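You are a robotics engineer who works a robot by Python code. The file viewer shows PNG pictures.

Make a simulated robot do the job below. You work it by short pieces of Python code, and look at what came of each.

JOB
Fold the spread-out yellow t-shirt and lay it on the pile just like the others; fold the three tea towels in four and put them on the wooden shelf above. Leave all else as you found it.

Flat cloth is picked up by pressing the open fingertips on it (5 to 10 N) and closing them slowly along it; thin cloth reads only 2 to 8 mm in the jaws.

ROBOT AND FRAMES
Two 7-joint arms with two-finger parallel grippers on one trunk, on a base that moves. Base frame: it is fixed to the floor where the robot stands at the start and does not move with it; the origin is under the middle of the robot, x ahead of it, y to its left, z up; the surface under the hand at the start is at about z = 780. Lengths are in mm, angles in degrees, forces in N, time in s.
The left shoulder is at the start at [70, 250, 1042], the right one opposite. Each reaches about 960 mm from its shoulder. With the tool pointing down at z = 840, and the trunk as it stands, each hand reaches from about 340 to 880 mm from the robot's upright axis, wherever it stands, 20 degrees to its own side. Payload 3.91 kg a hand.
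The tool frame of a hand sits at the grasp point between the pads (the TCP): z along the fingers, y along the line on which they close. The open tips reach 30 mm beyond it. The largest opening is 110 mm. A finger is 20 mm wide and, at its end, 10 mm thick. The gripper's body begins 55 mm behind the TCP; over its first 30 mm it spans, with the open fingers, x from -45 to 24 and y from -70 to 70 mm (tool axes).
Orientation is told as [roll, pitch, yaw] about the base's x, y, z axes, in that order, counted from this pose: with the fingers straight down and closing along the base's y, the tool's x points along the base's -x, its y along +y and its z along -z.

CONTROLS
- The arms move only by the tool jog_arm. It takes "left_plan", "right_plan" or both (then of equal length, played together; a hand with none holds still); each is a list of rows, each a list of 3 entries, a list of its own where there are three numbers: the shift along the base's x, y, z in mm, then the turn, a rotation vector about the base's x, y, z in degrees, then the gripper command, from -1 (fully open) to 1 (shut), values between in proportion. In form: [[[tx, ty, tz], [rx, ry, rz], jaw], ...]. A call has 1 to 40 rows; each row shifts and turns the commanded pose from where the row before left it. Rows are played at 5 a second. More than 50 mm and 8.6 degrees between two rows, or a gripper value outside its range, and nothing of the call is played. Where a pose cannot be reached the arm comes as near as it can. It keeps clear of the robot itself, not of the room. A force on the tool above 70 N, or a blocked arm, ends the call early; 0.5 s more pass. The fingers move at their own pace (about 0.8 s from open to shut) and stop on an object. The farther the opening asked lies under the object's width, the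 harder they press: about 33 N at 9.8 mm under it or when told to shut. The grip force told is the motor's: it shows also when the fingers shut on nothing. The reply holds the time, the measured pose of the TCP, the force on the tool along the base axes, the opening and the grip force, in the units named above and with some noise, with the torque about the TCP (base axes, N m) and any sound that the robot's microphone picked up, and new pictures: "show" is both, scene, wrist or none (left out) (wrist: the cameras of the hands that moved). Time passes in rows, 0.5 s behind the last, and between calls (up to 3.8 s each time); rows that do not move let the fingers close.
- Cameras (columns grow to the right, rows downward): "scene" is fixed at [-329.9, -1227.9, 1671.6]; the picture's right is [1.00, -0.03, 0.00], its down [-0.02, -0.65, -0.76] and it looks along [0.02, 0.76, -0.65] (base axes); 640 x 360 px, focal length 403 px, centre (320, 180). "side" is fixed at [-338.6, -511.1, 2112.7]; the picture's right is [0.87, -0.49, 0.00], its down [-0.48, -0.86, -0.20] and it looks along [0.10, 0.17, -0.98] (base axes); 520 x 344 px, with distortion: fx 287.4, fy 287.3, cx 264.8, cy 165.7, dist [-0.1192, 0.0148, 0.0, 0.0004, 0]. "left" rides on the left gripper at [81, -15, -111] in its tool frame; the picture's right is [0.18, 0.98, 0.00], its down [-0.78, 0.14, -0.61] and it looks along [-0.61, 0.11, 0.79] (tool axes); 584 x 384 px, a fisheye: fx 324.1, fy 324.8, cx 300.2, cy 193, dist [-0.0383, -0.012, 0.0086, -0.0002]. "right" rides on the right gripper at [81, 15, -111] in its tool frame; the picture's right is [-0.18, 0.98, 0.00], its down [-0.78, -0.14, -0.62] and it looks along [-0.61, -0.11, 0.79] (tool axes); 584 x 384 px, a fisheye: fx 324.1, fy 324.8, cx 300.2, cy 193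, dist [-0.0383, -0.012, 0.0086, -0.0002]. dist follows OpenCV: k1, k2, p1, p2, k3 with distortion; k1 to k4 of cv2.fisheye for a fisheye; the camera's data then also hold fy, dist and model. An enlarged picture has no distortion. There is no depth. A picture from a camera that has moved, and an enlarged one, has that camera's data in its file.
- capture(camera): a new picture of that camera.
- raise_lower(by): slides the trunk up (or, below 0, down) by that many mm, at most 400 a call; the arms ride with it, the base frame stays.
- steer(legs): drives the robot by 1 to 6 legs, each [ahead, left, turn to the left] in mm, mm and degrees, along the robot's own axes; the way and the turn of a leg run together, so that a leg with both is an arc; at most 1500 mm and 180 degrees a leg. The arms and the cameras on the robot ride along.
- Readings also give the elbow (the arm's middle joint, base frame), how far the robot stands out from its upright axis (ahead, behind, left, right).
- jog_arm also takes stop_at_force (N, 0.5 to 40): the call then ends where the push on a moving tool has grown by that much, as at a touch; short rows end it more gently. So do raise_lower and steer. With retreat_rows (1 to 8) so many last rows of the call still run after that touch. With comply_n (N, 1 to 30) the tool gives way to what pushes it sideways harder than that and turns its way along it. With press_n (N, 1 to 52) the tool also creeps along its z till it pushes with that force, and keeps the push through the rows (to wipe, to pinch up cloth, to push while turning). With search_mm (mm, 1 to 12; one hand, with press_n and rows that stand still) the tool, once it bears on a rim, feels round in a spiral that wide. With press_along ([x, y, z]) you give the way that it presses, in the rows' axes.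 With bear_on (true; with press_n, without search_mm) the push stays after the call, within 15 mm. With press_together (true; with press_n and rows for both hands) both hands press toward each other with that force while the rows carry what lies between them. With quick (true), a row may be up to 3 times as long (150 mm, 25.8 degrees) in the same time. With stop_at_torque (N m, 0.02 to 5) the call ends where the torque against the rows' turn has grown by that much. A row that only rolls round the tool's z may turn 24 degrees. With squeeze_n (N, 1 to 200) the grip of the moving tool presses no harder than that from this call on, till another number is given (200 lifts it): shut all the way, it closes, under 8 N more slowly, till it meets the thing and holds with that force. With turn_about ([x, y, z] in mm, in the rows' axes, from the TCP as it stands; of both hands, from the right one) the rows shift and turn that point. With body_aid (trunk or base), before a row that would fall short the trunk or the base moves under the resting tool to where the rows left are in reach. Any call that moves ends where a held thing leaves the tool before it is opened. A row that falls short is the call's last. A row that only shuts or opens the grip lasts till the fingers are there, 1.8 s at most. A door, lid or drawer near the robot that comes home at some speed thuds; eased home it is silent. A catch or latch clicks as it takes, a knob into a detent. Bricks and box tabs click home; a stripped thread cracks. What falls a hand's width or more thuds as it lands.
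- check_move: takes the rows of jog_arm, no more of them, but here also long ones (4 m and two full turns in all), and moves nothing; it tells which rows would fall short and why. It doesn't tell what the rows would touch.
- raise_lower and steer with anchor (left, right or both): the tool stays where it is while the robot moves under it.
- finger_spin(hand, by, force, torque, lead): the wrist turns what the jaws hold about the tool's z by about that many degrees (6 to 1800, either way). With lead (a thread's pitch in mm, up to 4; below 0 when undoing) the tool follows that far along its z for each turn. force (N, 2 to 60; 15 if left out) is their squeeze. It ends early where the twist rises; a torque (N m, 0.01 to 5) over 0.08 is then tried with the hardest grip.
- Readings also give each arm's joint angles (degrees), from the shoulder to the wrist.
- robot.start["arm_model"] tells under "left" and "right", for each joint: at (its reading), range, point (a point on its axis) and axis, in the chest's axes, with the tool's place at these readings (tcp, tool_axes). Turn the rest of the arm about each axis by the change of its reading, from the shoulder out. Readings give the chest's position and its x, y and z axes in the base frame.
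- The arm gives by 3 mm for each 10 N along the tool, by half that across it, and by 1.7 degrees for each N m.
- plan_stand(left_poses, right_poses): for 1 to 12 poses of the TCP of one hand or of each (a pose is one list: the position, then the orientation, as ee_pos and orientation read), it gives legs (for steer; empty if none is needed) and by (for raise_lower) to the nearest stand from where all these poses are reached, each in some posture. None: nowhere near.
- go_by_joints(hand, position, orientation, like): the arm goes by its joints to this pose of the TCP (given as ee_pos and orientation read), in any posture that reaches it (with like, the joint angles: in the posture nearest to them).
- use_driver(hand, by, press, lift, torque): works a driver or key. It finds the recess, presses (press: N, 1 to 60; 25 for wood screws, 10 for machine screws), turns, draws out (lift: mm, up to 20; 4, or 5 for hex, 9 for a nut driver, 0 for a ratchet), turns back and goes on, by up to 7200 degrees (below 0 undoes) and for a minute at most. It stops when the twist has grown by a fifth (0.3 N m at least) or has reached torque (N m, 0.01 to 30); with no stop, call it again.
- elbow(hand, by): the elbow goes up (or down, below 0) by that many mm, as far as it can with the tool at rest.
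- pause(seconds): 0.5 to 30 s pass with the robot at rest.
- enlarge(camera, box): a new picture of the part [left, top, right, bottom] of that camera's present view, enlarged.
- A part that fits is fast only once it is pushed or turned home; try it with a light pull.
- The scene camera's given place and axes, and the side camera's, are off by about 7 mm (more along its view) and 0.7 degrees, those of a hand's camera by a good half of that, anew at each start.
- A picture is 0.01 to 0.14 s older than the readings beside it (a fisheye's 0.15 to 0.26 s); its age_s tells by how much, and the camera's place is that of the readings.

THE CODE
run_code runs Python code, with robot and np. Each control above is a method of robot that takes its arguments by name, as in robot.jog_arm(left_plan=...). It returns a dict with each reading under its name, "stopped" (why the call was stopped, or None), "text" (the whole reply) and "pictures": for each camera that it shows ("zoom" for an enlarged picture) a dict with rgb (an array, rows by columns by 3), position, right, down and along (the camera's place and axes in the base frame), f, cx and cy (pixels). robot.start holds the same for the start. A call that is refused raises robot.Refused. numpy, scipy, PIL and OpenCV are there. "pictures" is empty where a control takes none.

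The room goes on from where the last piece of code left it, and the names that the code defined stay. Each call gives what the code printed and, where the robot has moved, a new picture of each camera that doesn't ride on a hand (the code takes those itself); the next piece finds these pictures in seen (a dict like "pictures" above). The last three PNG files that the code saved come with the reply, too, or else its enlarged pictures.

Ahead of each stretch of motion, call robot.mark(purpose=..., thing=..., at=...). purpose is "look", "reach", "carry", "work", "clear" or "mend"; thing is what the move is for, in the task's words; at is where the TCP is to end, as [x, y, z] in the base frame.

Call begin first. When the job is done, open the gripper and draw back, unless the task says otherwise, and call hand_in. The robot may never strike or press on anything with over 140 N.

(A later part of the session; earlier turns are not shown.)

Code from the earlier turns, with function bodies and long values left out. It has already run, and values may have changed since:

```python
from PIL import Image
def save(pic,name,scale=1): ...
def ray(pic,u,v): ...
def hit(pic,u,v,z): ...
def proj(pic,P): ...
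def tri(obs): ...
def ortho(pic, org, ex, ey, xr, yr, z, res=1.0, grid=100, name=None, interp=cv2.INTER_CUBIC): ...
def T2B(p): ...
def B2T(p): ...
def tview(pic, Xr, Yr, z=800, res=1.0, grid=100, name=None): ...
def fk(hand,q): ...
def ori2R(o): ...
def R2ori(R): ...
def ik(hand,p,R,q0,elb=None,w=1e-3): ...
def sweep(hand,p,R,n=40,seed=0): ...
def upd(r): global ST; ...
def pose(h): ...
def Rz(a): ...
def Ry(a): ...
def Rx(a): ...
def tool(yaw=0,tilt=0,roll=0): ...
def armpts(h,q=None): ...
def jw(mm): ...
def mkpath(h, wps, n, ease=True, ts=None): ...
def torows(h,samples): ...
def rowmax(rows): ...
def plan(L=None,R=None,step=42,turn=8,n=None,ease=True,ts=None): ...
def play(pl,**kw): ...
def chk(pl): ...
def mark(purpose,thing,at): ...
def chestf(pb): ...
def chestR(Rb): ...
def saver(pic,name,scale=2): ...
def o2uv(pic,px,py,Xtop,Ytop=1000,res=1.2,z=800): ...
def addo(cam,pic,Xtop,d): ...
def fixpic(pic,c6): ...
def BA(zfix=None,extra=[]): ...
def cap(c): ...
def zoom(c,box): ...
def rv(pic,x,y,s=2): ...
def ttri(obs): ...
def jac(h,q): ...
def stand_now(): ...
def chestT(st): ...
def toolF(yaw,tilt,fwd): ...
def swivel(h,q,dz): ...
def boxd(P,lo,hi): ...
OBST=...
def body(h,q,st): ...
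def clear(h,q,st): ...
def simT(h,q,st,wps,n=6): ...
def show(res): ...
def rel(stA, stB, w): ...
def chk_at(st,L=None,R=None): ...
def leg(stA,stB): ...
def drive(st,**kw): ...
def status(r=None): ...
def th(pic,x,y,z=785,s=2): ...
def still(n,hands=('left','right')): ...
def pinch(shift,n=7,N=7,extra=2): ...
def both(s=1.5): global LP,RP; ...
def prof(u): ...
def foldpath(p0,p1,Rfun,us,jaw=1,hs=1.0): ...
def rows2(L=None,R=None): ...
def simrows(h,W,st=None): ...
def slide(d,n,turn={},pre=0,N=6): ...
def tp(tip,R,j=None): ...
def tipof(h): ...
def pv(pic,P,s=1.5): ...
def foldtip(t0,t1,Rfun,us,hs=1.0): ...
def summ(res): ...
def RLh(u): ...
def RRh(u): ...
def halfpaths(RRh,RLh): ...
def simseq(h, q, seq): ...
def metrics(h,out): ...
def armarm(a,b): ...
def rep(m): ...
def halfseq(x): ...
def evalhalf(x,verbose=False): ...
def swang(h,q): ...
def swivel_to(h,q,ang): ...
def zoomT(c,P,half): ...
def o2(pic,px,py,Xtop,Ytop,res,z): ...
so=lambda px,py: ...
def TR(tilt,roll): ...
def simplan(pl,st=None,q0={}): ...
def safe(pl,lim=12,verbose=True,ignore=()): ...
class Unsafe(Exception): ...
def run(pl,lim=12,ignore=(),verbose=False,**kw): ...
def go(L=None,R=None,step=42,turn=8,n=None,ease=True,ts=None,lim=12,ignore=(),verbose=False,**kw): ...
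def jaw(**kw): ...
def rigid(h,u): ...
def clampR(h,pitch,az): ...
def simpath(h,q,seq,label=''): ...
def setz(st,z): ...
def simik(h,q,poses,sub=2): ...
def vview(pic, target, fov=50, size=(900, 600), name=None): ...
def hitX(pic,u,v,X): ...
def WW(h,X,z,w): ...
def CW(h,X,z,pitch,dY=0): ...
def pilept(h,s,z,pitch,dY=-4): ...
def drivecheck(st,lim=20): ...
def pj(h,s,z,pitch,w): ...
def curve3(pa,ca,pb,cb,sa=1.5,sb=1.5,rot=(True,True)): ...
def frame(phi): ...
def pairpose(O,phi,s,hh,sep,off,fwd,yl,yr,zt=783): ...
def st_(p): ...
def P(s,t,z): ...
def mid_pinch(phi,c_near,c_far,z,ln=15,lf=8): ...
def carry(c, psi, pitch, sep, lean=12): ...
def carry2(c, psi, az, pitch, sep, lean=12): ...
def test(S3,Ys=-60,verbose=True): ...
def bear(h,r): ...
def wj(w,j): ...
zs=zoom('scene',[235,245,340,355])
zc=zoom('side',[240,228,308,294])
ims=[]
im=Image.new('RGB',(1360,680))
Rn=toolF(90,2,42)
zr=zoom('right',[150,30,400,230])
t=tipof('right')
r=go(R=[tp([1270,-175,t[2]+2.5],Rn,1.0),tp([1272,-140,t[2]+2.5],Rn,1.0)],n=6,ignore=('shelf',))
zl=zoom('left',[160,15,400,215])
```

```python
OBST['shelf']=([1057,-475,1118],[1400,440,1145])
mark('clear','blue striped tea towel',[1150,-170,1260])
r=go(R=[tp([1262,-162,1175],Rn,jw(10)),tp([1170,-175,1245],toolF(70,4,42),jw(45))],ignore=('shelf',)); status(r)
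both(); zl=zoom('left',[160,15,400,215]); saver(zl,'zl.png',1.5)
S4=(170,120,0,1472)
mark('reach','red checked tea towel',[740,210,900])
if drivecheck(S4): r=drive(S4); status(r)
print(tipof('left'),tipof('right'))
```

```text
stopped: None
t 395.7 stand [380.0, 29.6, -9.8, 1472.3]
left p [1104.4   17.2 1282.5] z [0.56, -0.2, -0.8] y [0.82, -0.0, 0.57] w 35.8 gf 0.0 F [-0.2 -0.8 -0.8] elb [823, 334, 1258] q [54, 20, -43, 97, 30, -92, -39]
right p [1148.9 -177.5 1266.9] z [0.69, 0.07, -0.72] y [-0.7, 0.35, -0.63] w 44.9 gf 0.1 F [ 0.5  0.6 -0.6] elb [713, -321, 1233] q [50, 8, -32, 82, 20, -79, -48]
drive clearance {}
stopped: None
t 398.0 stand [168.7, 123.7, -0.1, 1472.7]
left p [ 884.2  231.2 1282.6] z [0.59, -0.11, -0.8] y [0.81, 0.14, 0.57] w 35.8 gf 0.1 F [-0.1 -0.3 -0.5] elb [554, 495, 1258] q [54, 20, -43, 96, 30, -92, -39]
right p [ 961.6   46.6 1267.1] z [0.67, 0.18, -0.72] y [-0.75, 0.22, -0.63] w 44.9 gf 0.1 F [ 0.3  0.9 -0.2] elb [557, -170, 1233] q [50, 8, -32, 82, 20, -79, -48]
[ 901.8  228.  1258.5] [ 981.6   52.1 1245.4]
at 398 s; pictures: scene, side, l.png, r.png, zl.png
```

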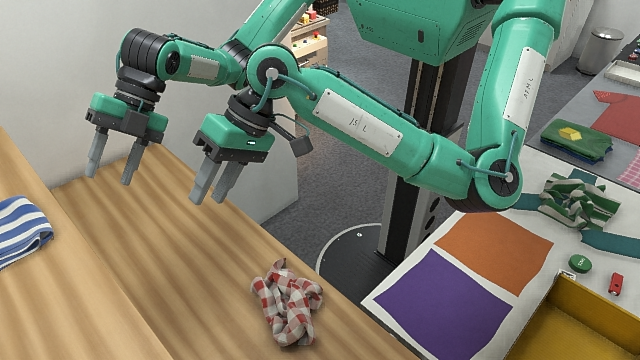

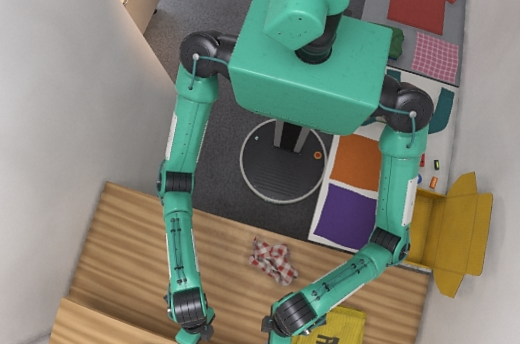

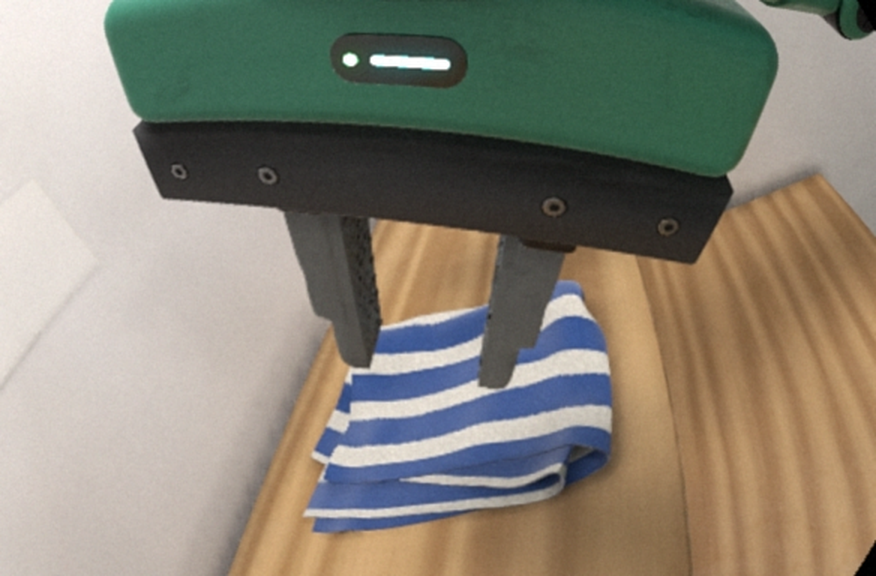

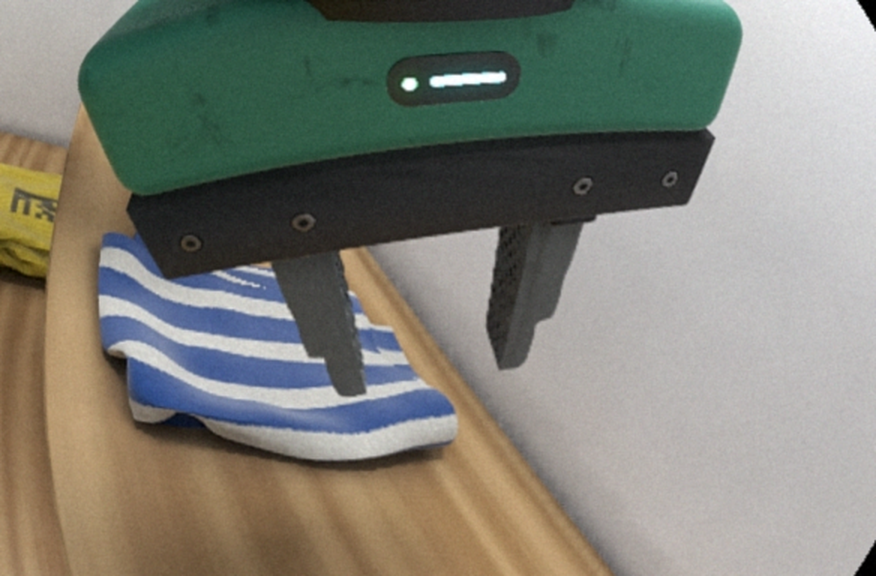

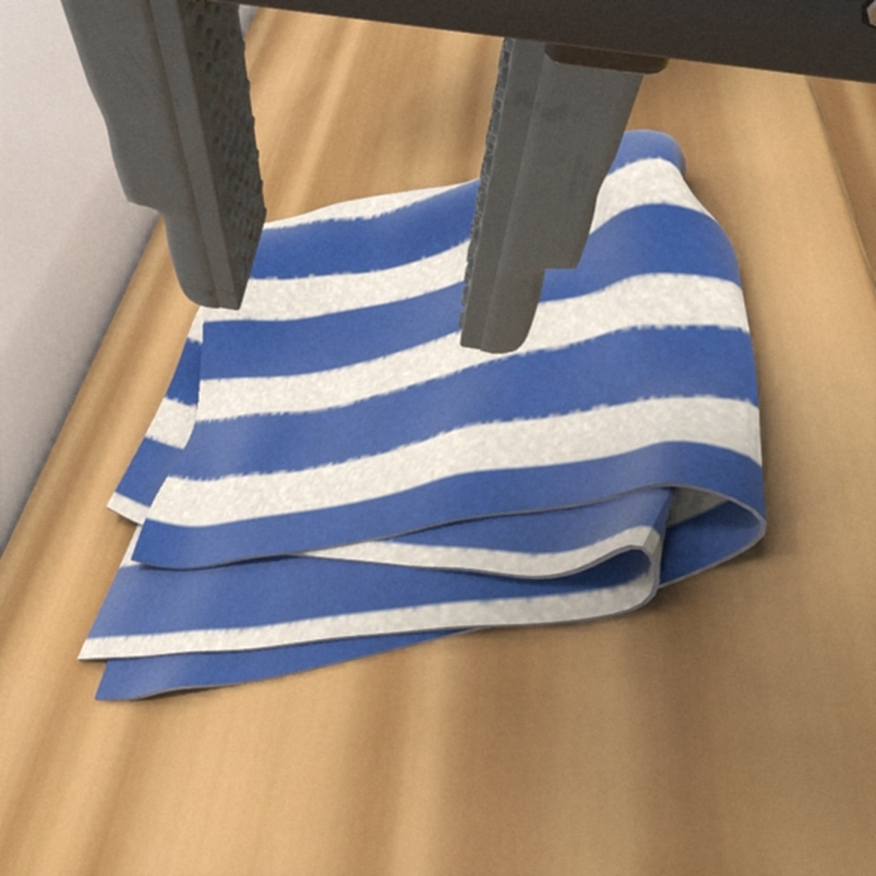

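```python
mark('reach','red checked tea towel',[690,100,820])
r=go(L=[tp([790,250,1050],toolF(-75,6,25),jw(40)),tp([752,235,915],toolF(-65,12,5),jw(40))],R=[tp([780,60,1030],toolF(35,5,25),jw(40)),tp([690,75,865],toolF(25,10,4),jw(40))],verbose=True); status(r)
both()
```

```text
left {'err': np.float64(0.1), 'cl': {}, 'jm': [91, 43, 102, 39, 131, 23, 133]} qend [25, 20, -44, 86, 33, -77, -27]
right {'err': np.float64(0.1), 'cl': {'chest': 38}, 'jm': [73, 22, 115, 44, 145, 27, 125]} qend [7, -1, -27, 87, 0, -80, 3]
arm-arm 85
stopped: None
t 401.9 stand [169.0, 123.6, -0.1, 1472.6]
left p [745.3 240.4 944.9] z [0.17, -0.18, -0.97] y [0.9, 0.42, 0.08] w 38.8 gf 0.0 F [ 0.4 -0.1 -0.5] elb [414, 500, 1136] q [25, 20, -44, 86, 34, -77, -27]
right p [683.7  73.2 894.4] z [0.23, 0.07, -0.97] y [-0.43, 0.9, -0.03] w 41.9 gf 0.0 F [-0.1 -0.3 -0.1] elb [310, -114, 1079] q [8, 0, -28, 86, 0, -80, 3]
at 402 s; pictures: scene, side, l.png, r.png
```

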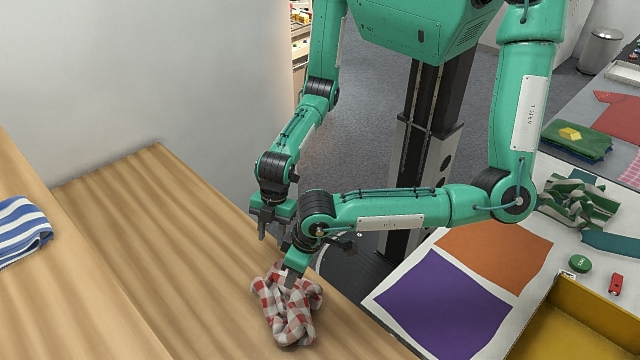

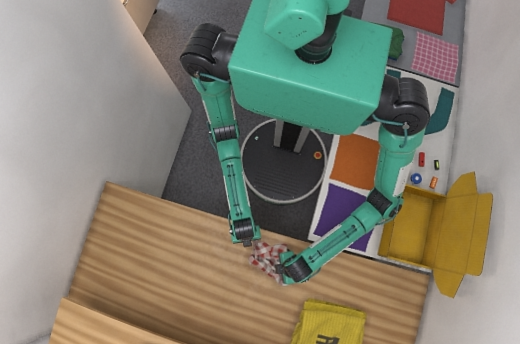

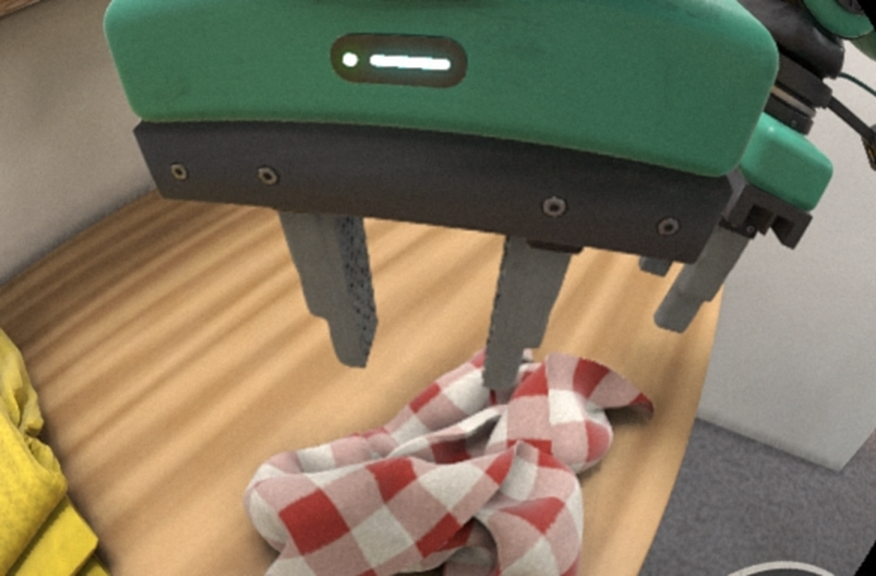

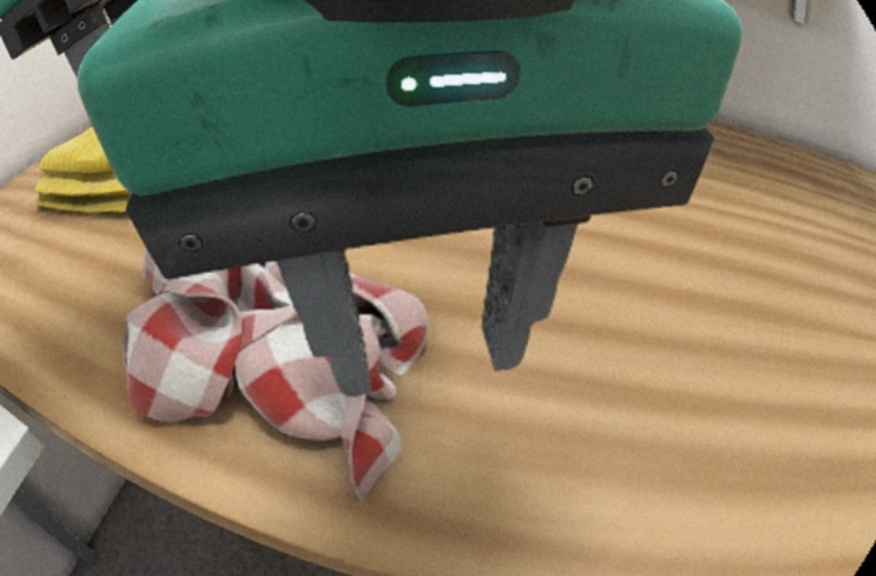

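```python
zl=zoom('left',[135,0,335,165]); saver(zl,'zl.png',1.6); zr=zoom('right',[290,40,510,230]); saver(zr,'zr.png',1.6)
a=tview(zl,(630,890),(60,360),825,0.5,50); b=tview(zr,(630,890),(60,360),800,0.5,50)
im=Image.new('RGB',(a.width*2,a.height)); im.paste(a,(0,0)); im.paste(b,(a.width,0)); im.save('a.png')
```

```text
at 402 s; pictures: zl.png, zr.png, a.png
```

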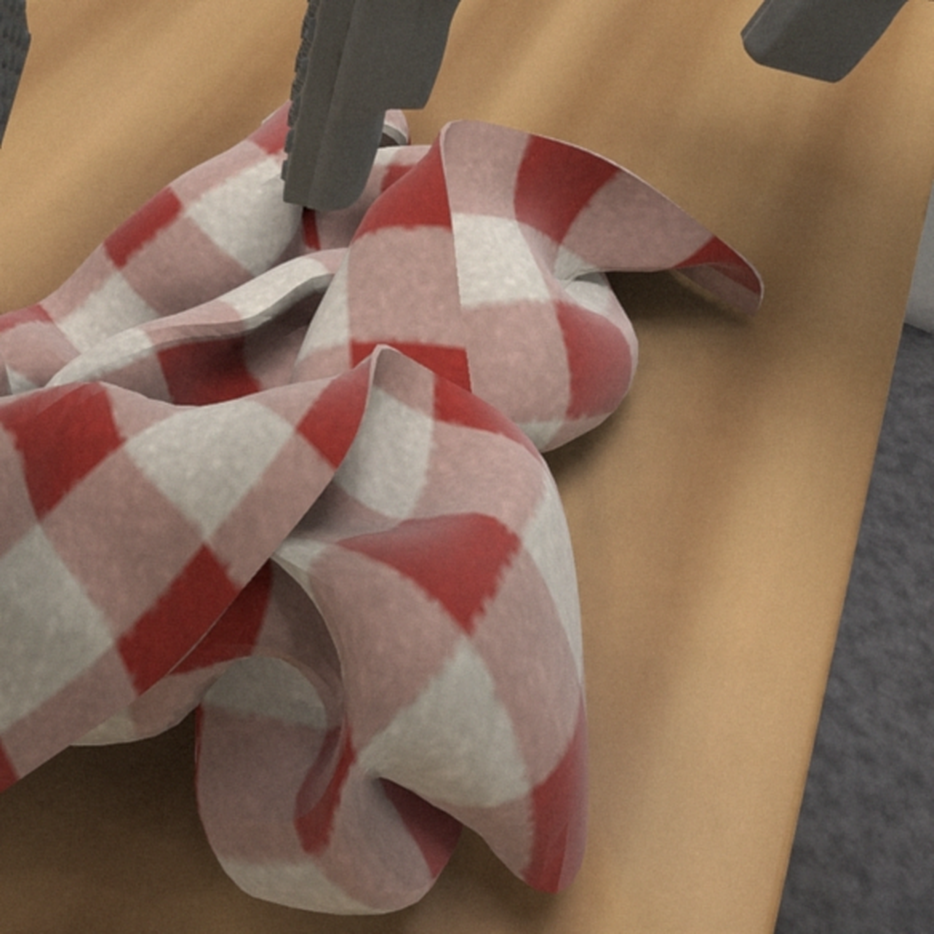

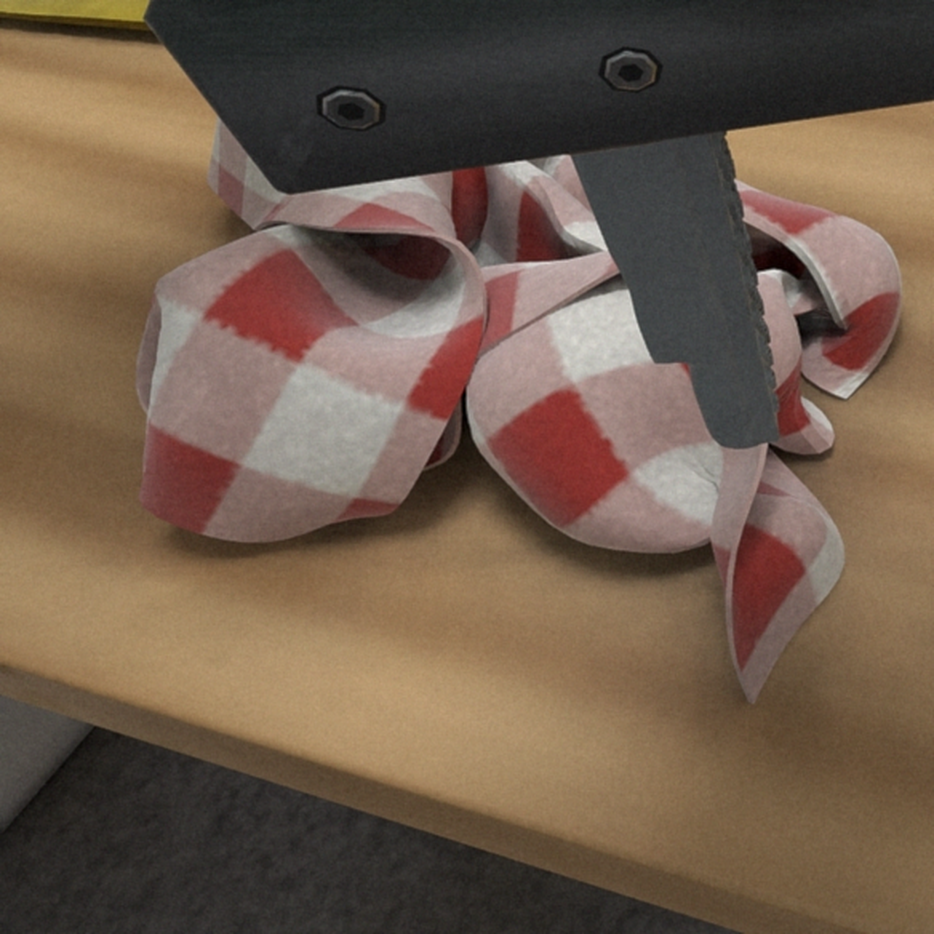

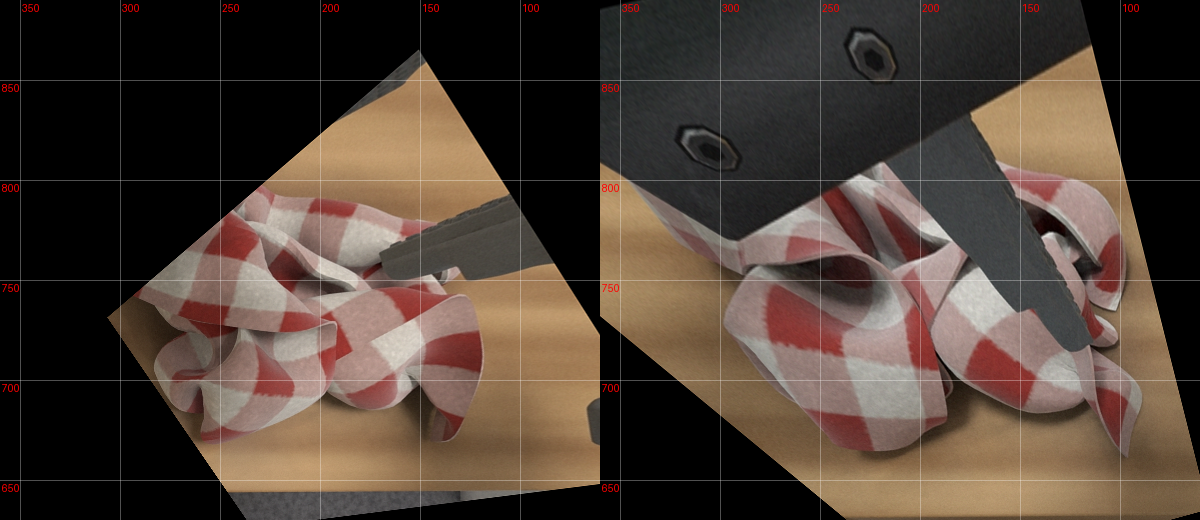

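```python
curve3(zl,[(758,315),(763,290),(750,262),(720,240),(660,195),(600,155),(530,133),(450,122)],zr,[(752,702),(738,672),(729,630),(728,590),(735,550),(750,495),(768,447)],1.6,1.6)
print(ttri([rv(zl,758,315,1.6),rv(zr,752,702,1.6)]))
print([th(zr,x,y,786,1.6) for x,y in[(752,702),(800,630),(845,555),(825,505),(780,460)]])
print([th(zr,x,y,800,1.6) for x,y in[(700,548),(620,552),(550,528)]])
```

```text
[([666, 104, 780], np.float64(4.3))]
[([668, 101, 787], np.float64(-0.0))]
[([673, 106, 799], np.float64(-0.0))]
[([679, 108, 804], np.float64(-0.0))]
[([686, 109, 807], np.float64(-0.2))]
[([692, 110, 810], np.float64(-0.2))]
[([698, 110, 813], np.float64(-0.2))]
[([704, 109, 815], np.float64(-0.2))]
[([711, 108, 815], np.float64(-4.6))]
[([718, 108, 815], np.float64(-10.1))]
[([725, 108, 813], np.float64(-15.5))]
[([733, 108, 812], np.float64(-20.6))]
[([740, 109, 810], np.float64(-25.6))]
[([748, 110, 807], np.float64(-30.5))]
(array([668. , 103.1, 780.5]), array([2.2, 2.2]))
[array([667.8, 100.9, 786. ]), array([684.4,  96.9, 786. ]), array([703.5,  93.4, 786. ]), array([714.8, 101.9, 786. ]), array([724.1, 116.5, 786. ])]
[array([688.8, 119.3, 800. ]), array([683.7, 134.9, 800. ]), array([685.1, 152. , 800. ])]
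at 402 s; pictures: none, as the robot has not moved
```

```python
Rc=tool(8,12)
mark('reach','red checked tea towel',[673,104,818])
r=go(L=[tp([760,290,935],toolF(-55,12,8),jw(60)),tp([762,300,938],toolF(-52,12,8),jw(60))],R=[tp([678,101,825],Rc,jw(30)),tp([680,103,789],Rc,jw(30))],n=6,ts=[0.6,1]); status(r)
both(); zr=zoom('right',[220,70,380,210]); saver(zr,'zr.png',1.3)
```

```text
stopped: None
t 403.5 stand [169.0, 123.6, -0.1, 1472.6]
left p [754.6 305.3 966.6] z [0.26, -0.17, -0.95] y [0.78, 0.62, 0.11] w 60.0 gf 0.1 F [ 0.3 -0.4 -0.4] elb [389, 535, 1139] q [22, 26, -38, 92, 32, -76, -18]
right p [674.  102.5 818. ] z [0.2, 0.03, -0.98] y [-0.13, 0.99, 0.0] w 31.7 gf 0.0 F [ 0.1 -0.2  0.1] elb [308, -65, 1083] q [7, -8, -25, 71, -8, -70, 20]
at 404 s; pictures: scene, side, l.png, r.png, zr.png
```

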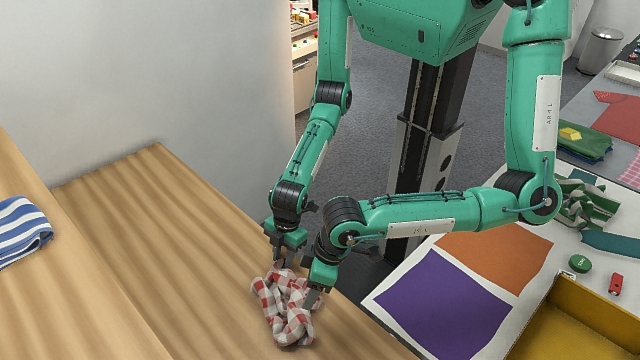

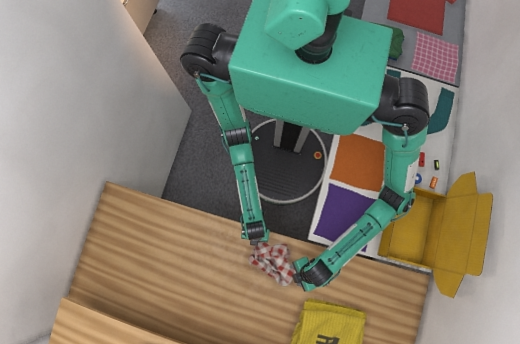

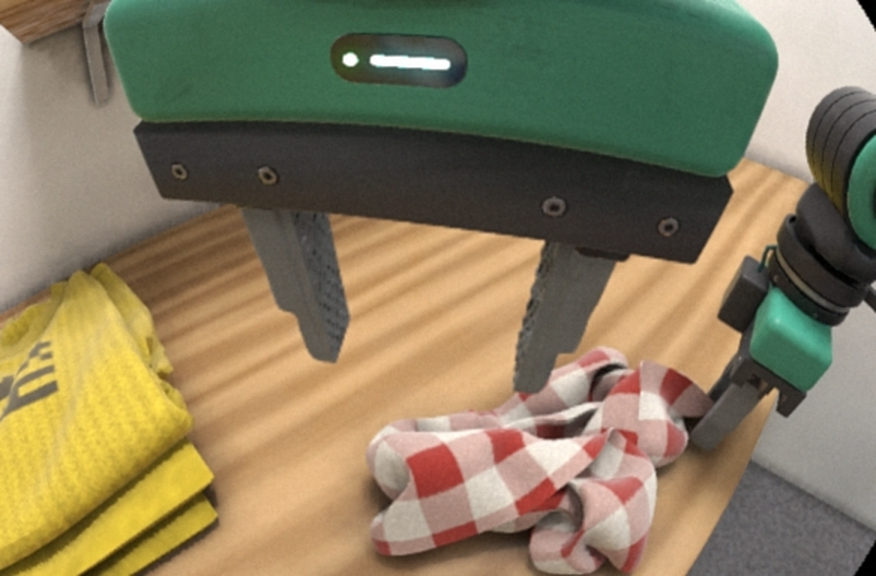

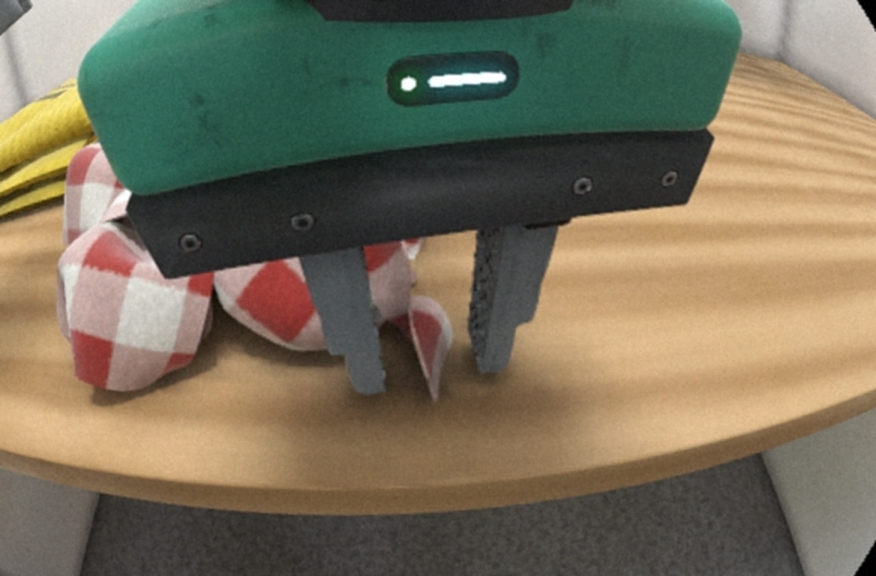

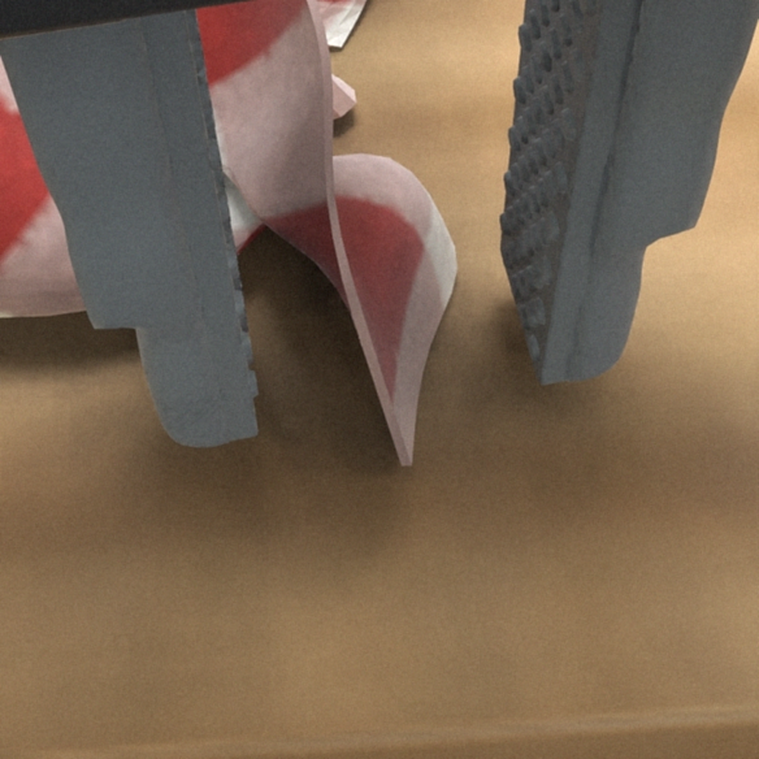

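```python
r=go(R=[tp([683,103,788.5],Rc,1.0)],n=3,ease=False); r=jaw(right=1); status(r)
mark('carry','red checked tea towel',[770,60,1270])
r=go(R=[tp([700,100,880],tool(10,14))],n=4); status(r)
both()
```

```text
stopped: None
t 404.9 stand [169.0, 123.6, -0.1, 1472.6]
left p [754.8 305.3 966.7] z [0.26, -0.17, -0.95] y [0.78, 0.62, 0.11] w 60.0 gf 0.0 F [ 0.1 -0.4 -0.3] elb [390, 536, 1139] q [22, 26, -38, 92, 32, -76, -18]
right p [677.1 101.8 817.7] z [0.21, 0.02, -0.98] y [-0.14, 0.99, -0.01] w 2.2 gf 10.2 F [ 0.2 -0.2 -0.1] elb [311, -67, 1084] q [8, -8, -25, 71, -8, -69, 19]
stopped: None
t 406.2 stand [169.0, 123.6, -0.1, 1472.6]
left p [754.8 305.3 966.7] z [0.26, -0.17, -0.95] y [0.78, 0.62, 0.11] w 60.0 gf 0.1 F [ 0.3 -0.4 -0.3] elb [389, 535, 1139] q [22, 26, -38, 92, 32, -76, -18]
right p [693.1  98.9 909.1] z [0.24, 0.05, -0.97] y [-0.17, 0.98, 0.01] w 2.1 gf 10.6 F [ 0.1 -0.3 -0.2] elb [311, -71, 1083] q [8, -7, -25, 85, -6, -81, 16]
at 406 s; pictures: scene, side, l.png, r.png
```

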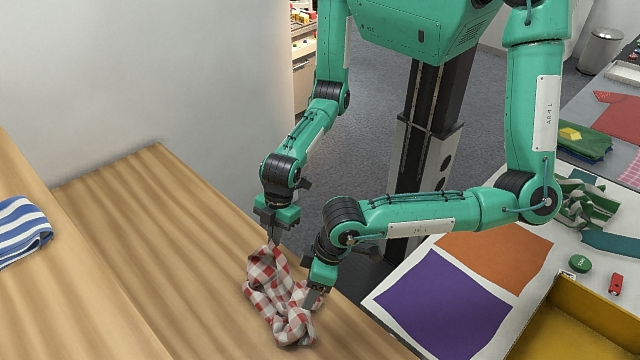

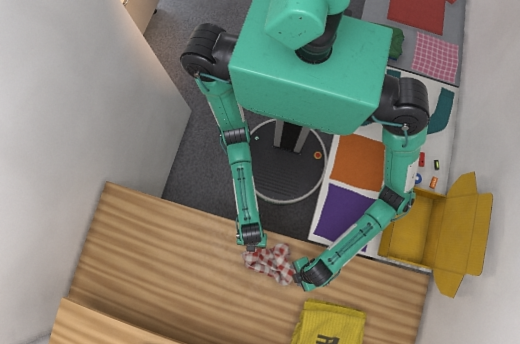

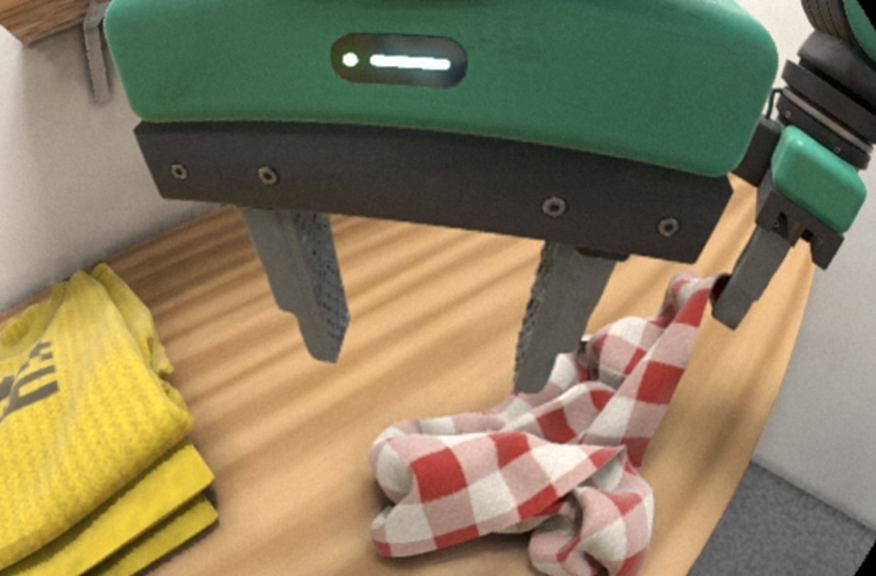

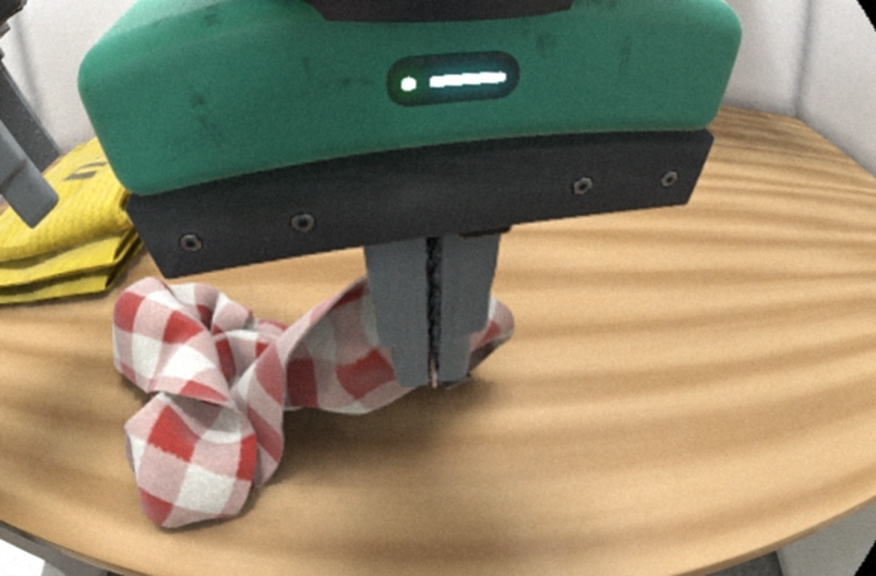

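```python
r=go(R=[tp([760,100,1030],toolF(35,5,28)),tp([815,70,1245],toolF(75,5,52))],step=32,verbose=True); status(r)
r=upd(robot.pause(seconds=1.0))
both()
zs=zoom('scene',[130,90,370,360]); save(zs,'zs.png',1.5)
```

```text
right {'err': np.float64(0.1), 'cl': {'chest': 13}, 'jm': [74, 16, 106, 28, 156, 25, 139]} qend [34, 12, -41, 116, 0, -90, -33]
stopped: None
t 410.4 stand [169.0, 123.6, -0.1, 1472.6]
left p [754.8 304.8 966.8] z [0.26, -0.17, -0.95] y [0.78, 0.62, 0.11] w 60.0 gf 0.1 F [ 0.2 -0.5 -0.2] elb [388, 536, 1139] q [22, 26, -38, 92, 32, -76, -18]
right p [ 790.5   67.3 1262.8] z [0.8, 0.08, -0.59] y [-0.59, 0.26, -0.76] w 2.0 gf 10.3 F [ 0.8  0.9 -0.9] elb [473, -198, 1155] q [34, 12, -41, 116, 0, -90, -33]
at 414 s; pictures: scene, side, l.png, r.png, zs.png
```

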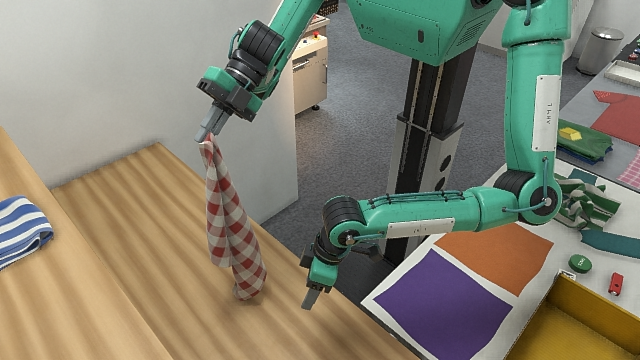

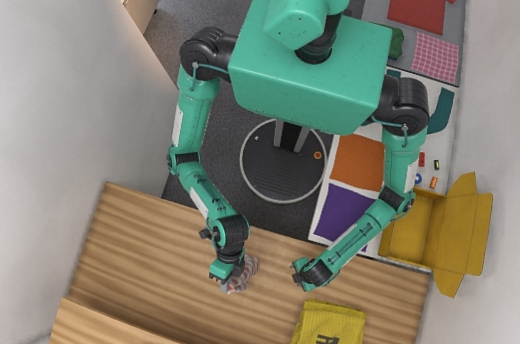

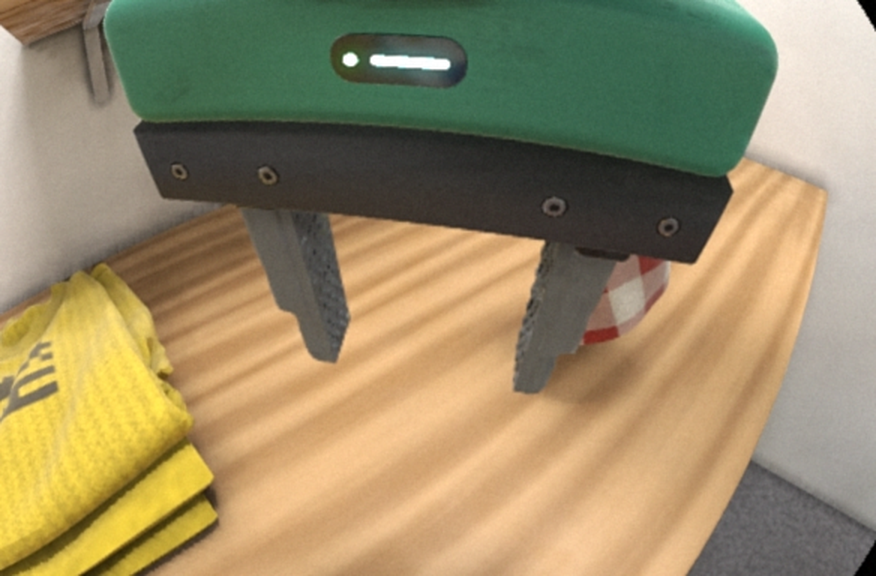

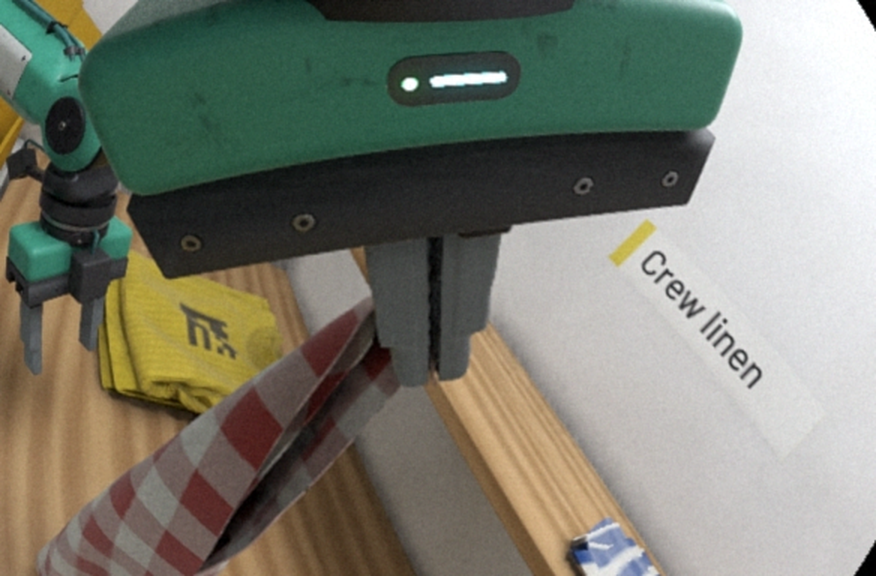

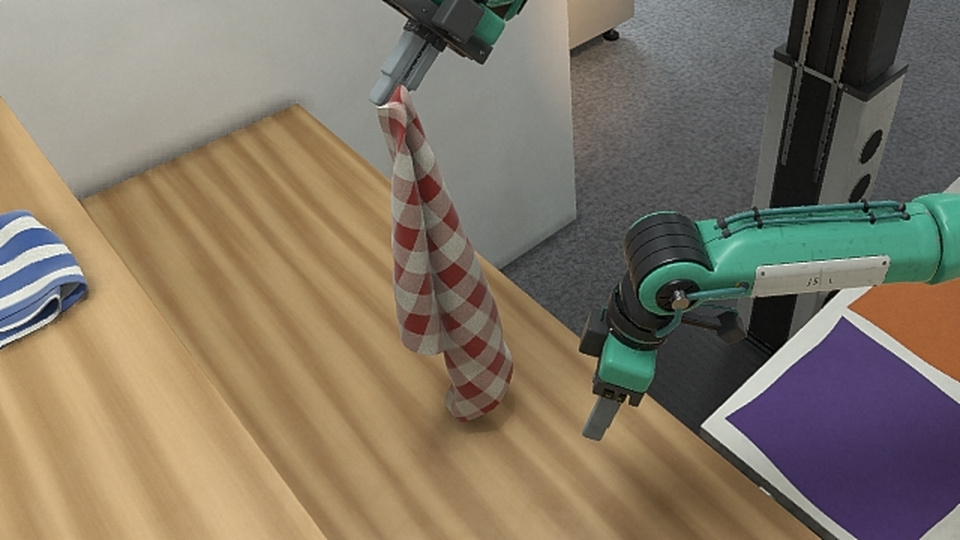

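```python
zs=zoom('scene',[185,190,290,310]); save(zs,'zs.png',1.5)
zr=zoom('right',[380,0,584,130]); saver(zr,'zr.png',1.6)
zc=zoom('side',[205,235,275,305]); save(zc,'zc.png',1.3)
```

```text
at 414 s; pictures: zs.png, zr.png, zc.png
```

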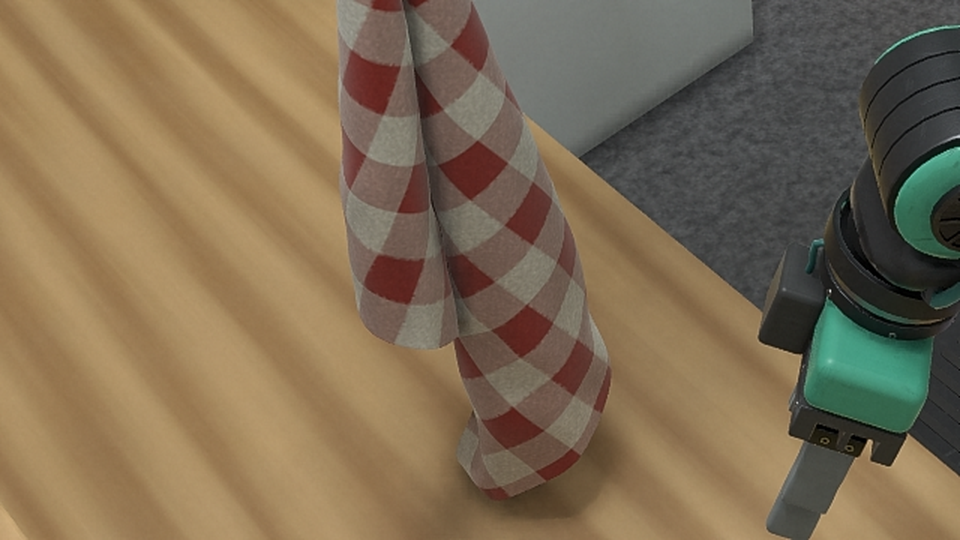

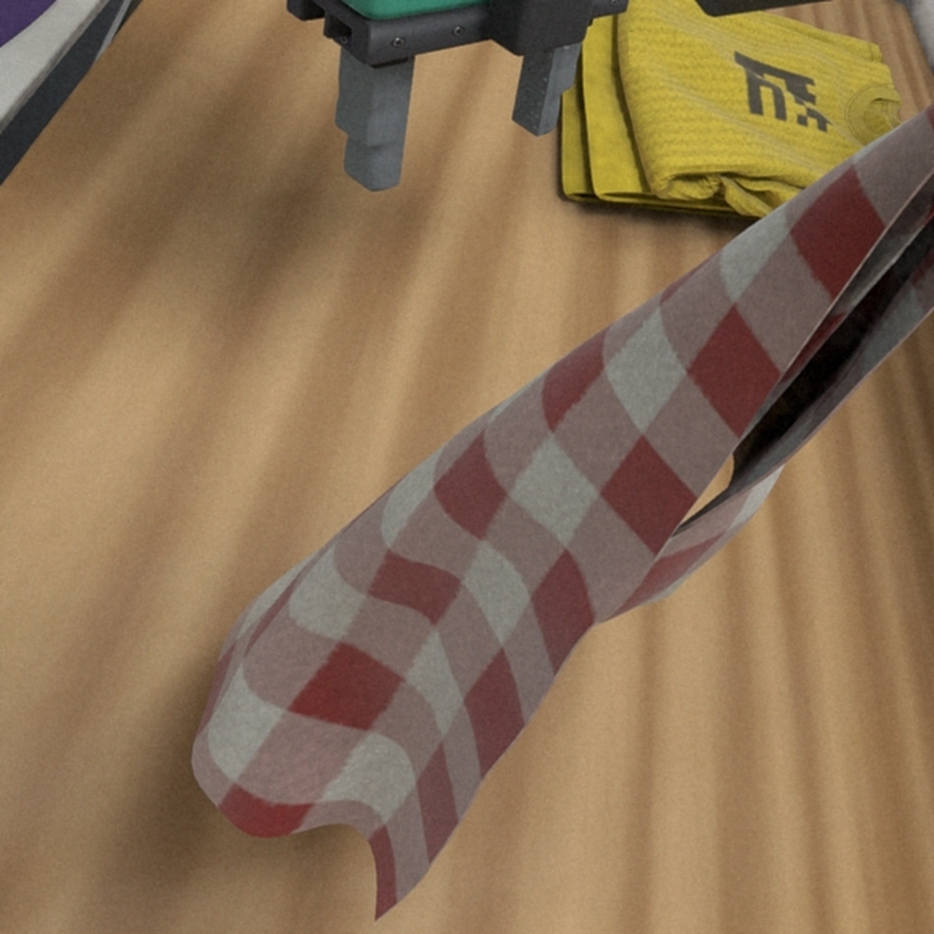

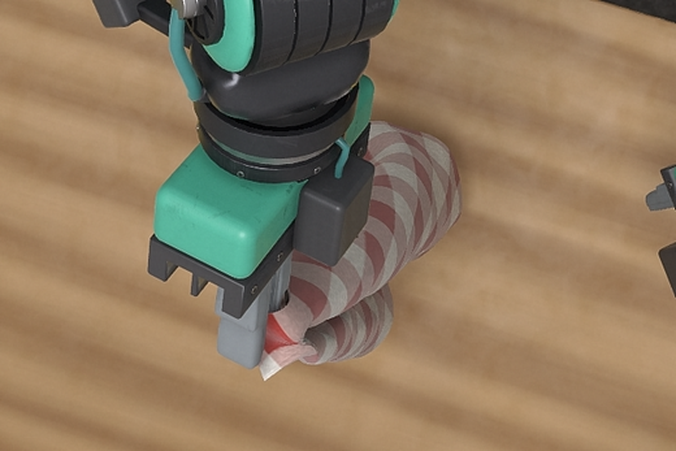

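```python
g=tipof('right'); print(g)
def alongray(pic,x,y,s,zs_): return [np.round(th(pic,x,y,z,s)) for z in zs_]
for p in alongray(zr,377,920,1.6,[900,870,850,830,810]): print(p,round(np.linalg.norm(p-g)),proj(zs,T2B(p))[0]*1.5,proj(LP,T2B(p))[0])
zl=zoom('left',[110,130,230,230]); saver(zl,'zl.png',1.3)
zr2=zoom('right',[290,60,450,200]); saver(zr2,'zr2.png',1.3)
```

```text
[ 814.6   69.7 1245. ]
[803.  25. 900.] 348 [416.1 243. ] [150.3 255.6]
[811.  28. 870.] 377 [415.9 288.9] [160.2 235.1]
[817.  30. 850.] 397 [414.8 319.4] [167.2 222.4]
[823.  32. 830.] 417 [413.8 349.5] [173.9 210.2]
[829.  34. 810.] 437 [412.7 379. ] [180.5 198.7]
at 414 s; pictures: zl.png, zr2.png
```

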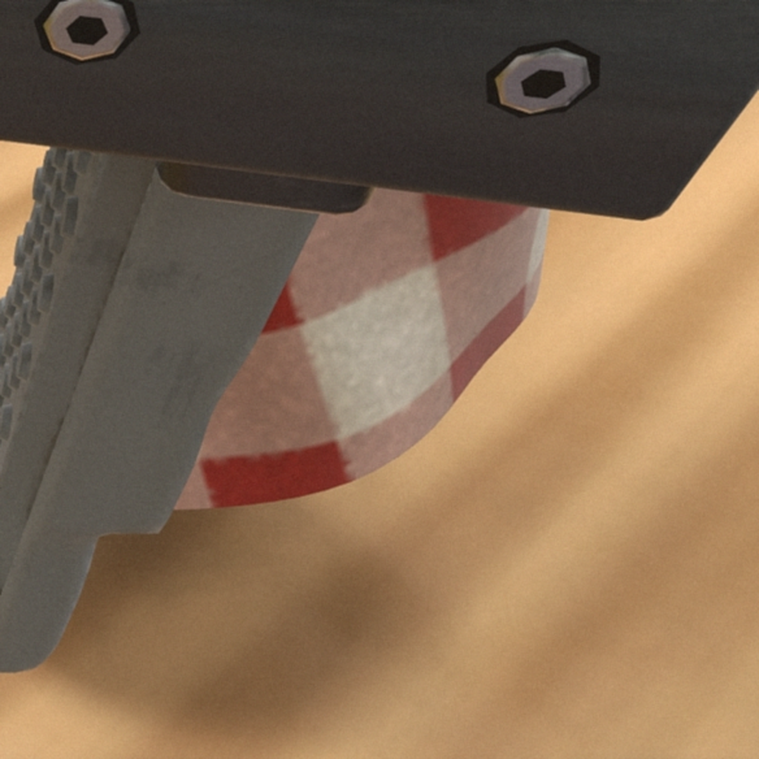

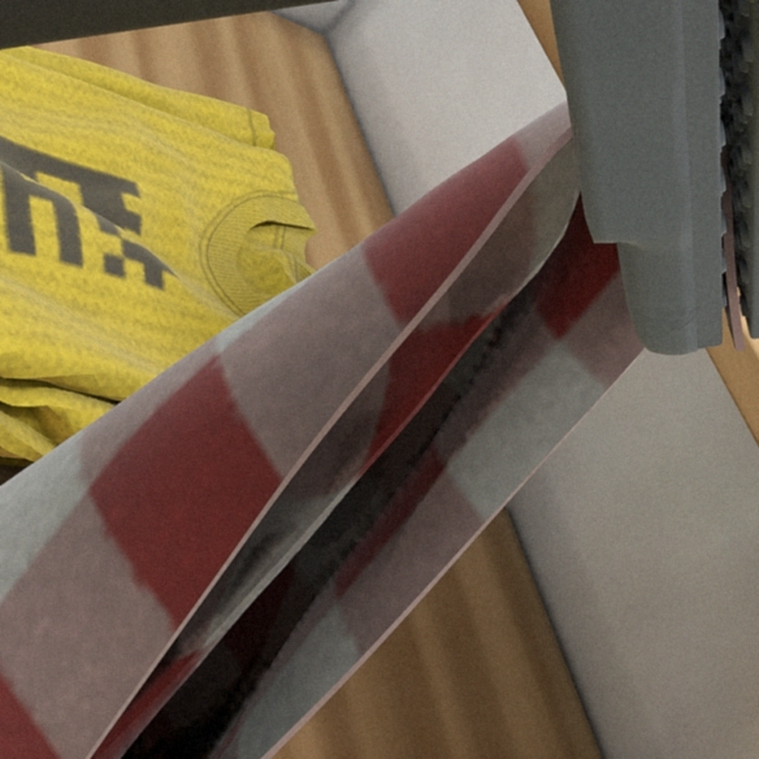

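```python
pts=[(886,228),(835,298),(782,372),(740,437),(697,497),(657,555),(596,622),(556,672),(524,725),(483,778),(457,822),(428,868),(398,903),(377,920)]
for zc_ in (880,850):
    c=th(zr,377,920,zc_,1.6); a=np.array([805,82,1235.])
    out=[]
    for x,y in pts:
        o,dd=ray(*rv(zr,x,y,1.6)); o=B2T(o); dd=B2T(dd); u=(c-a)/np.linalg.norm(c-a)
        t=np.linalg.lstsq(np.c_[u,-dd],o-a,rcond=None)[0]; out.append((int(t[0]),int(np.linalg.norm(a+t[0]*u-o-t[1]*dd))))
    print(out)
print(B2T(zr['position']))
zs2=zoom('scene',[180,125,270,230]); save(zs2,'zs2.png',1.5)
```

```text
[(51, 9), (76, 8), (104, 7), (128, 5), (153, 4), (177, 2), (209, 4), (232, 4), (256, 2), (283, 1), (304, 0), (327, 2), (347, 1), (359, 0)]
[(52, 9), (78, 8), (107, 7), (133, 5), (159, 4), (184, 2), (219, 4), (245, 4), (272, 2), (302, 2), (325, 0), (351, 2), (375, 2), (388, 0)]
[ 685.3  -16.8 1299.3]
at 414 s; pictures: zs2.png
```

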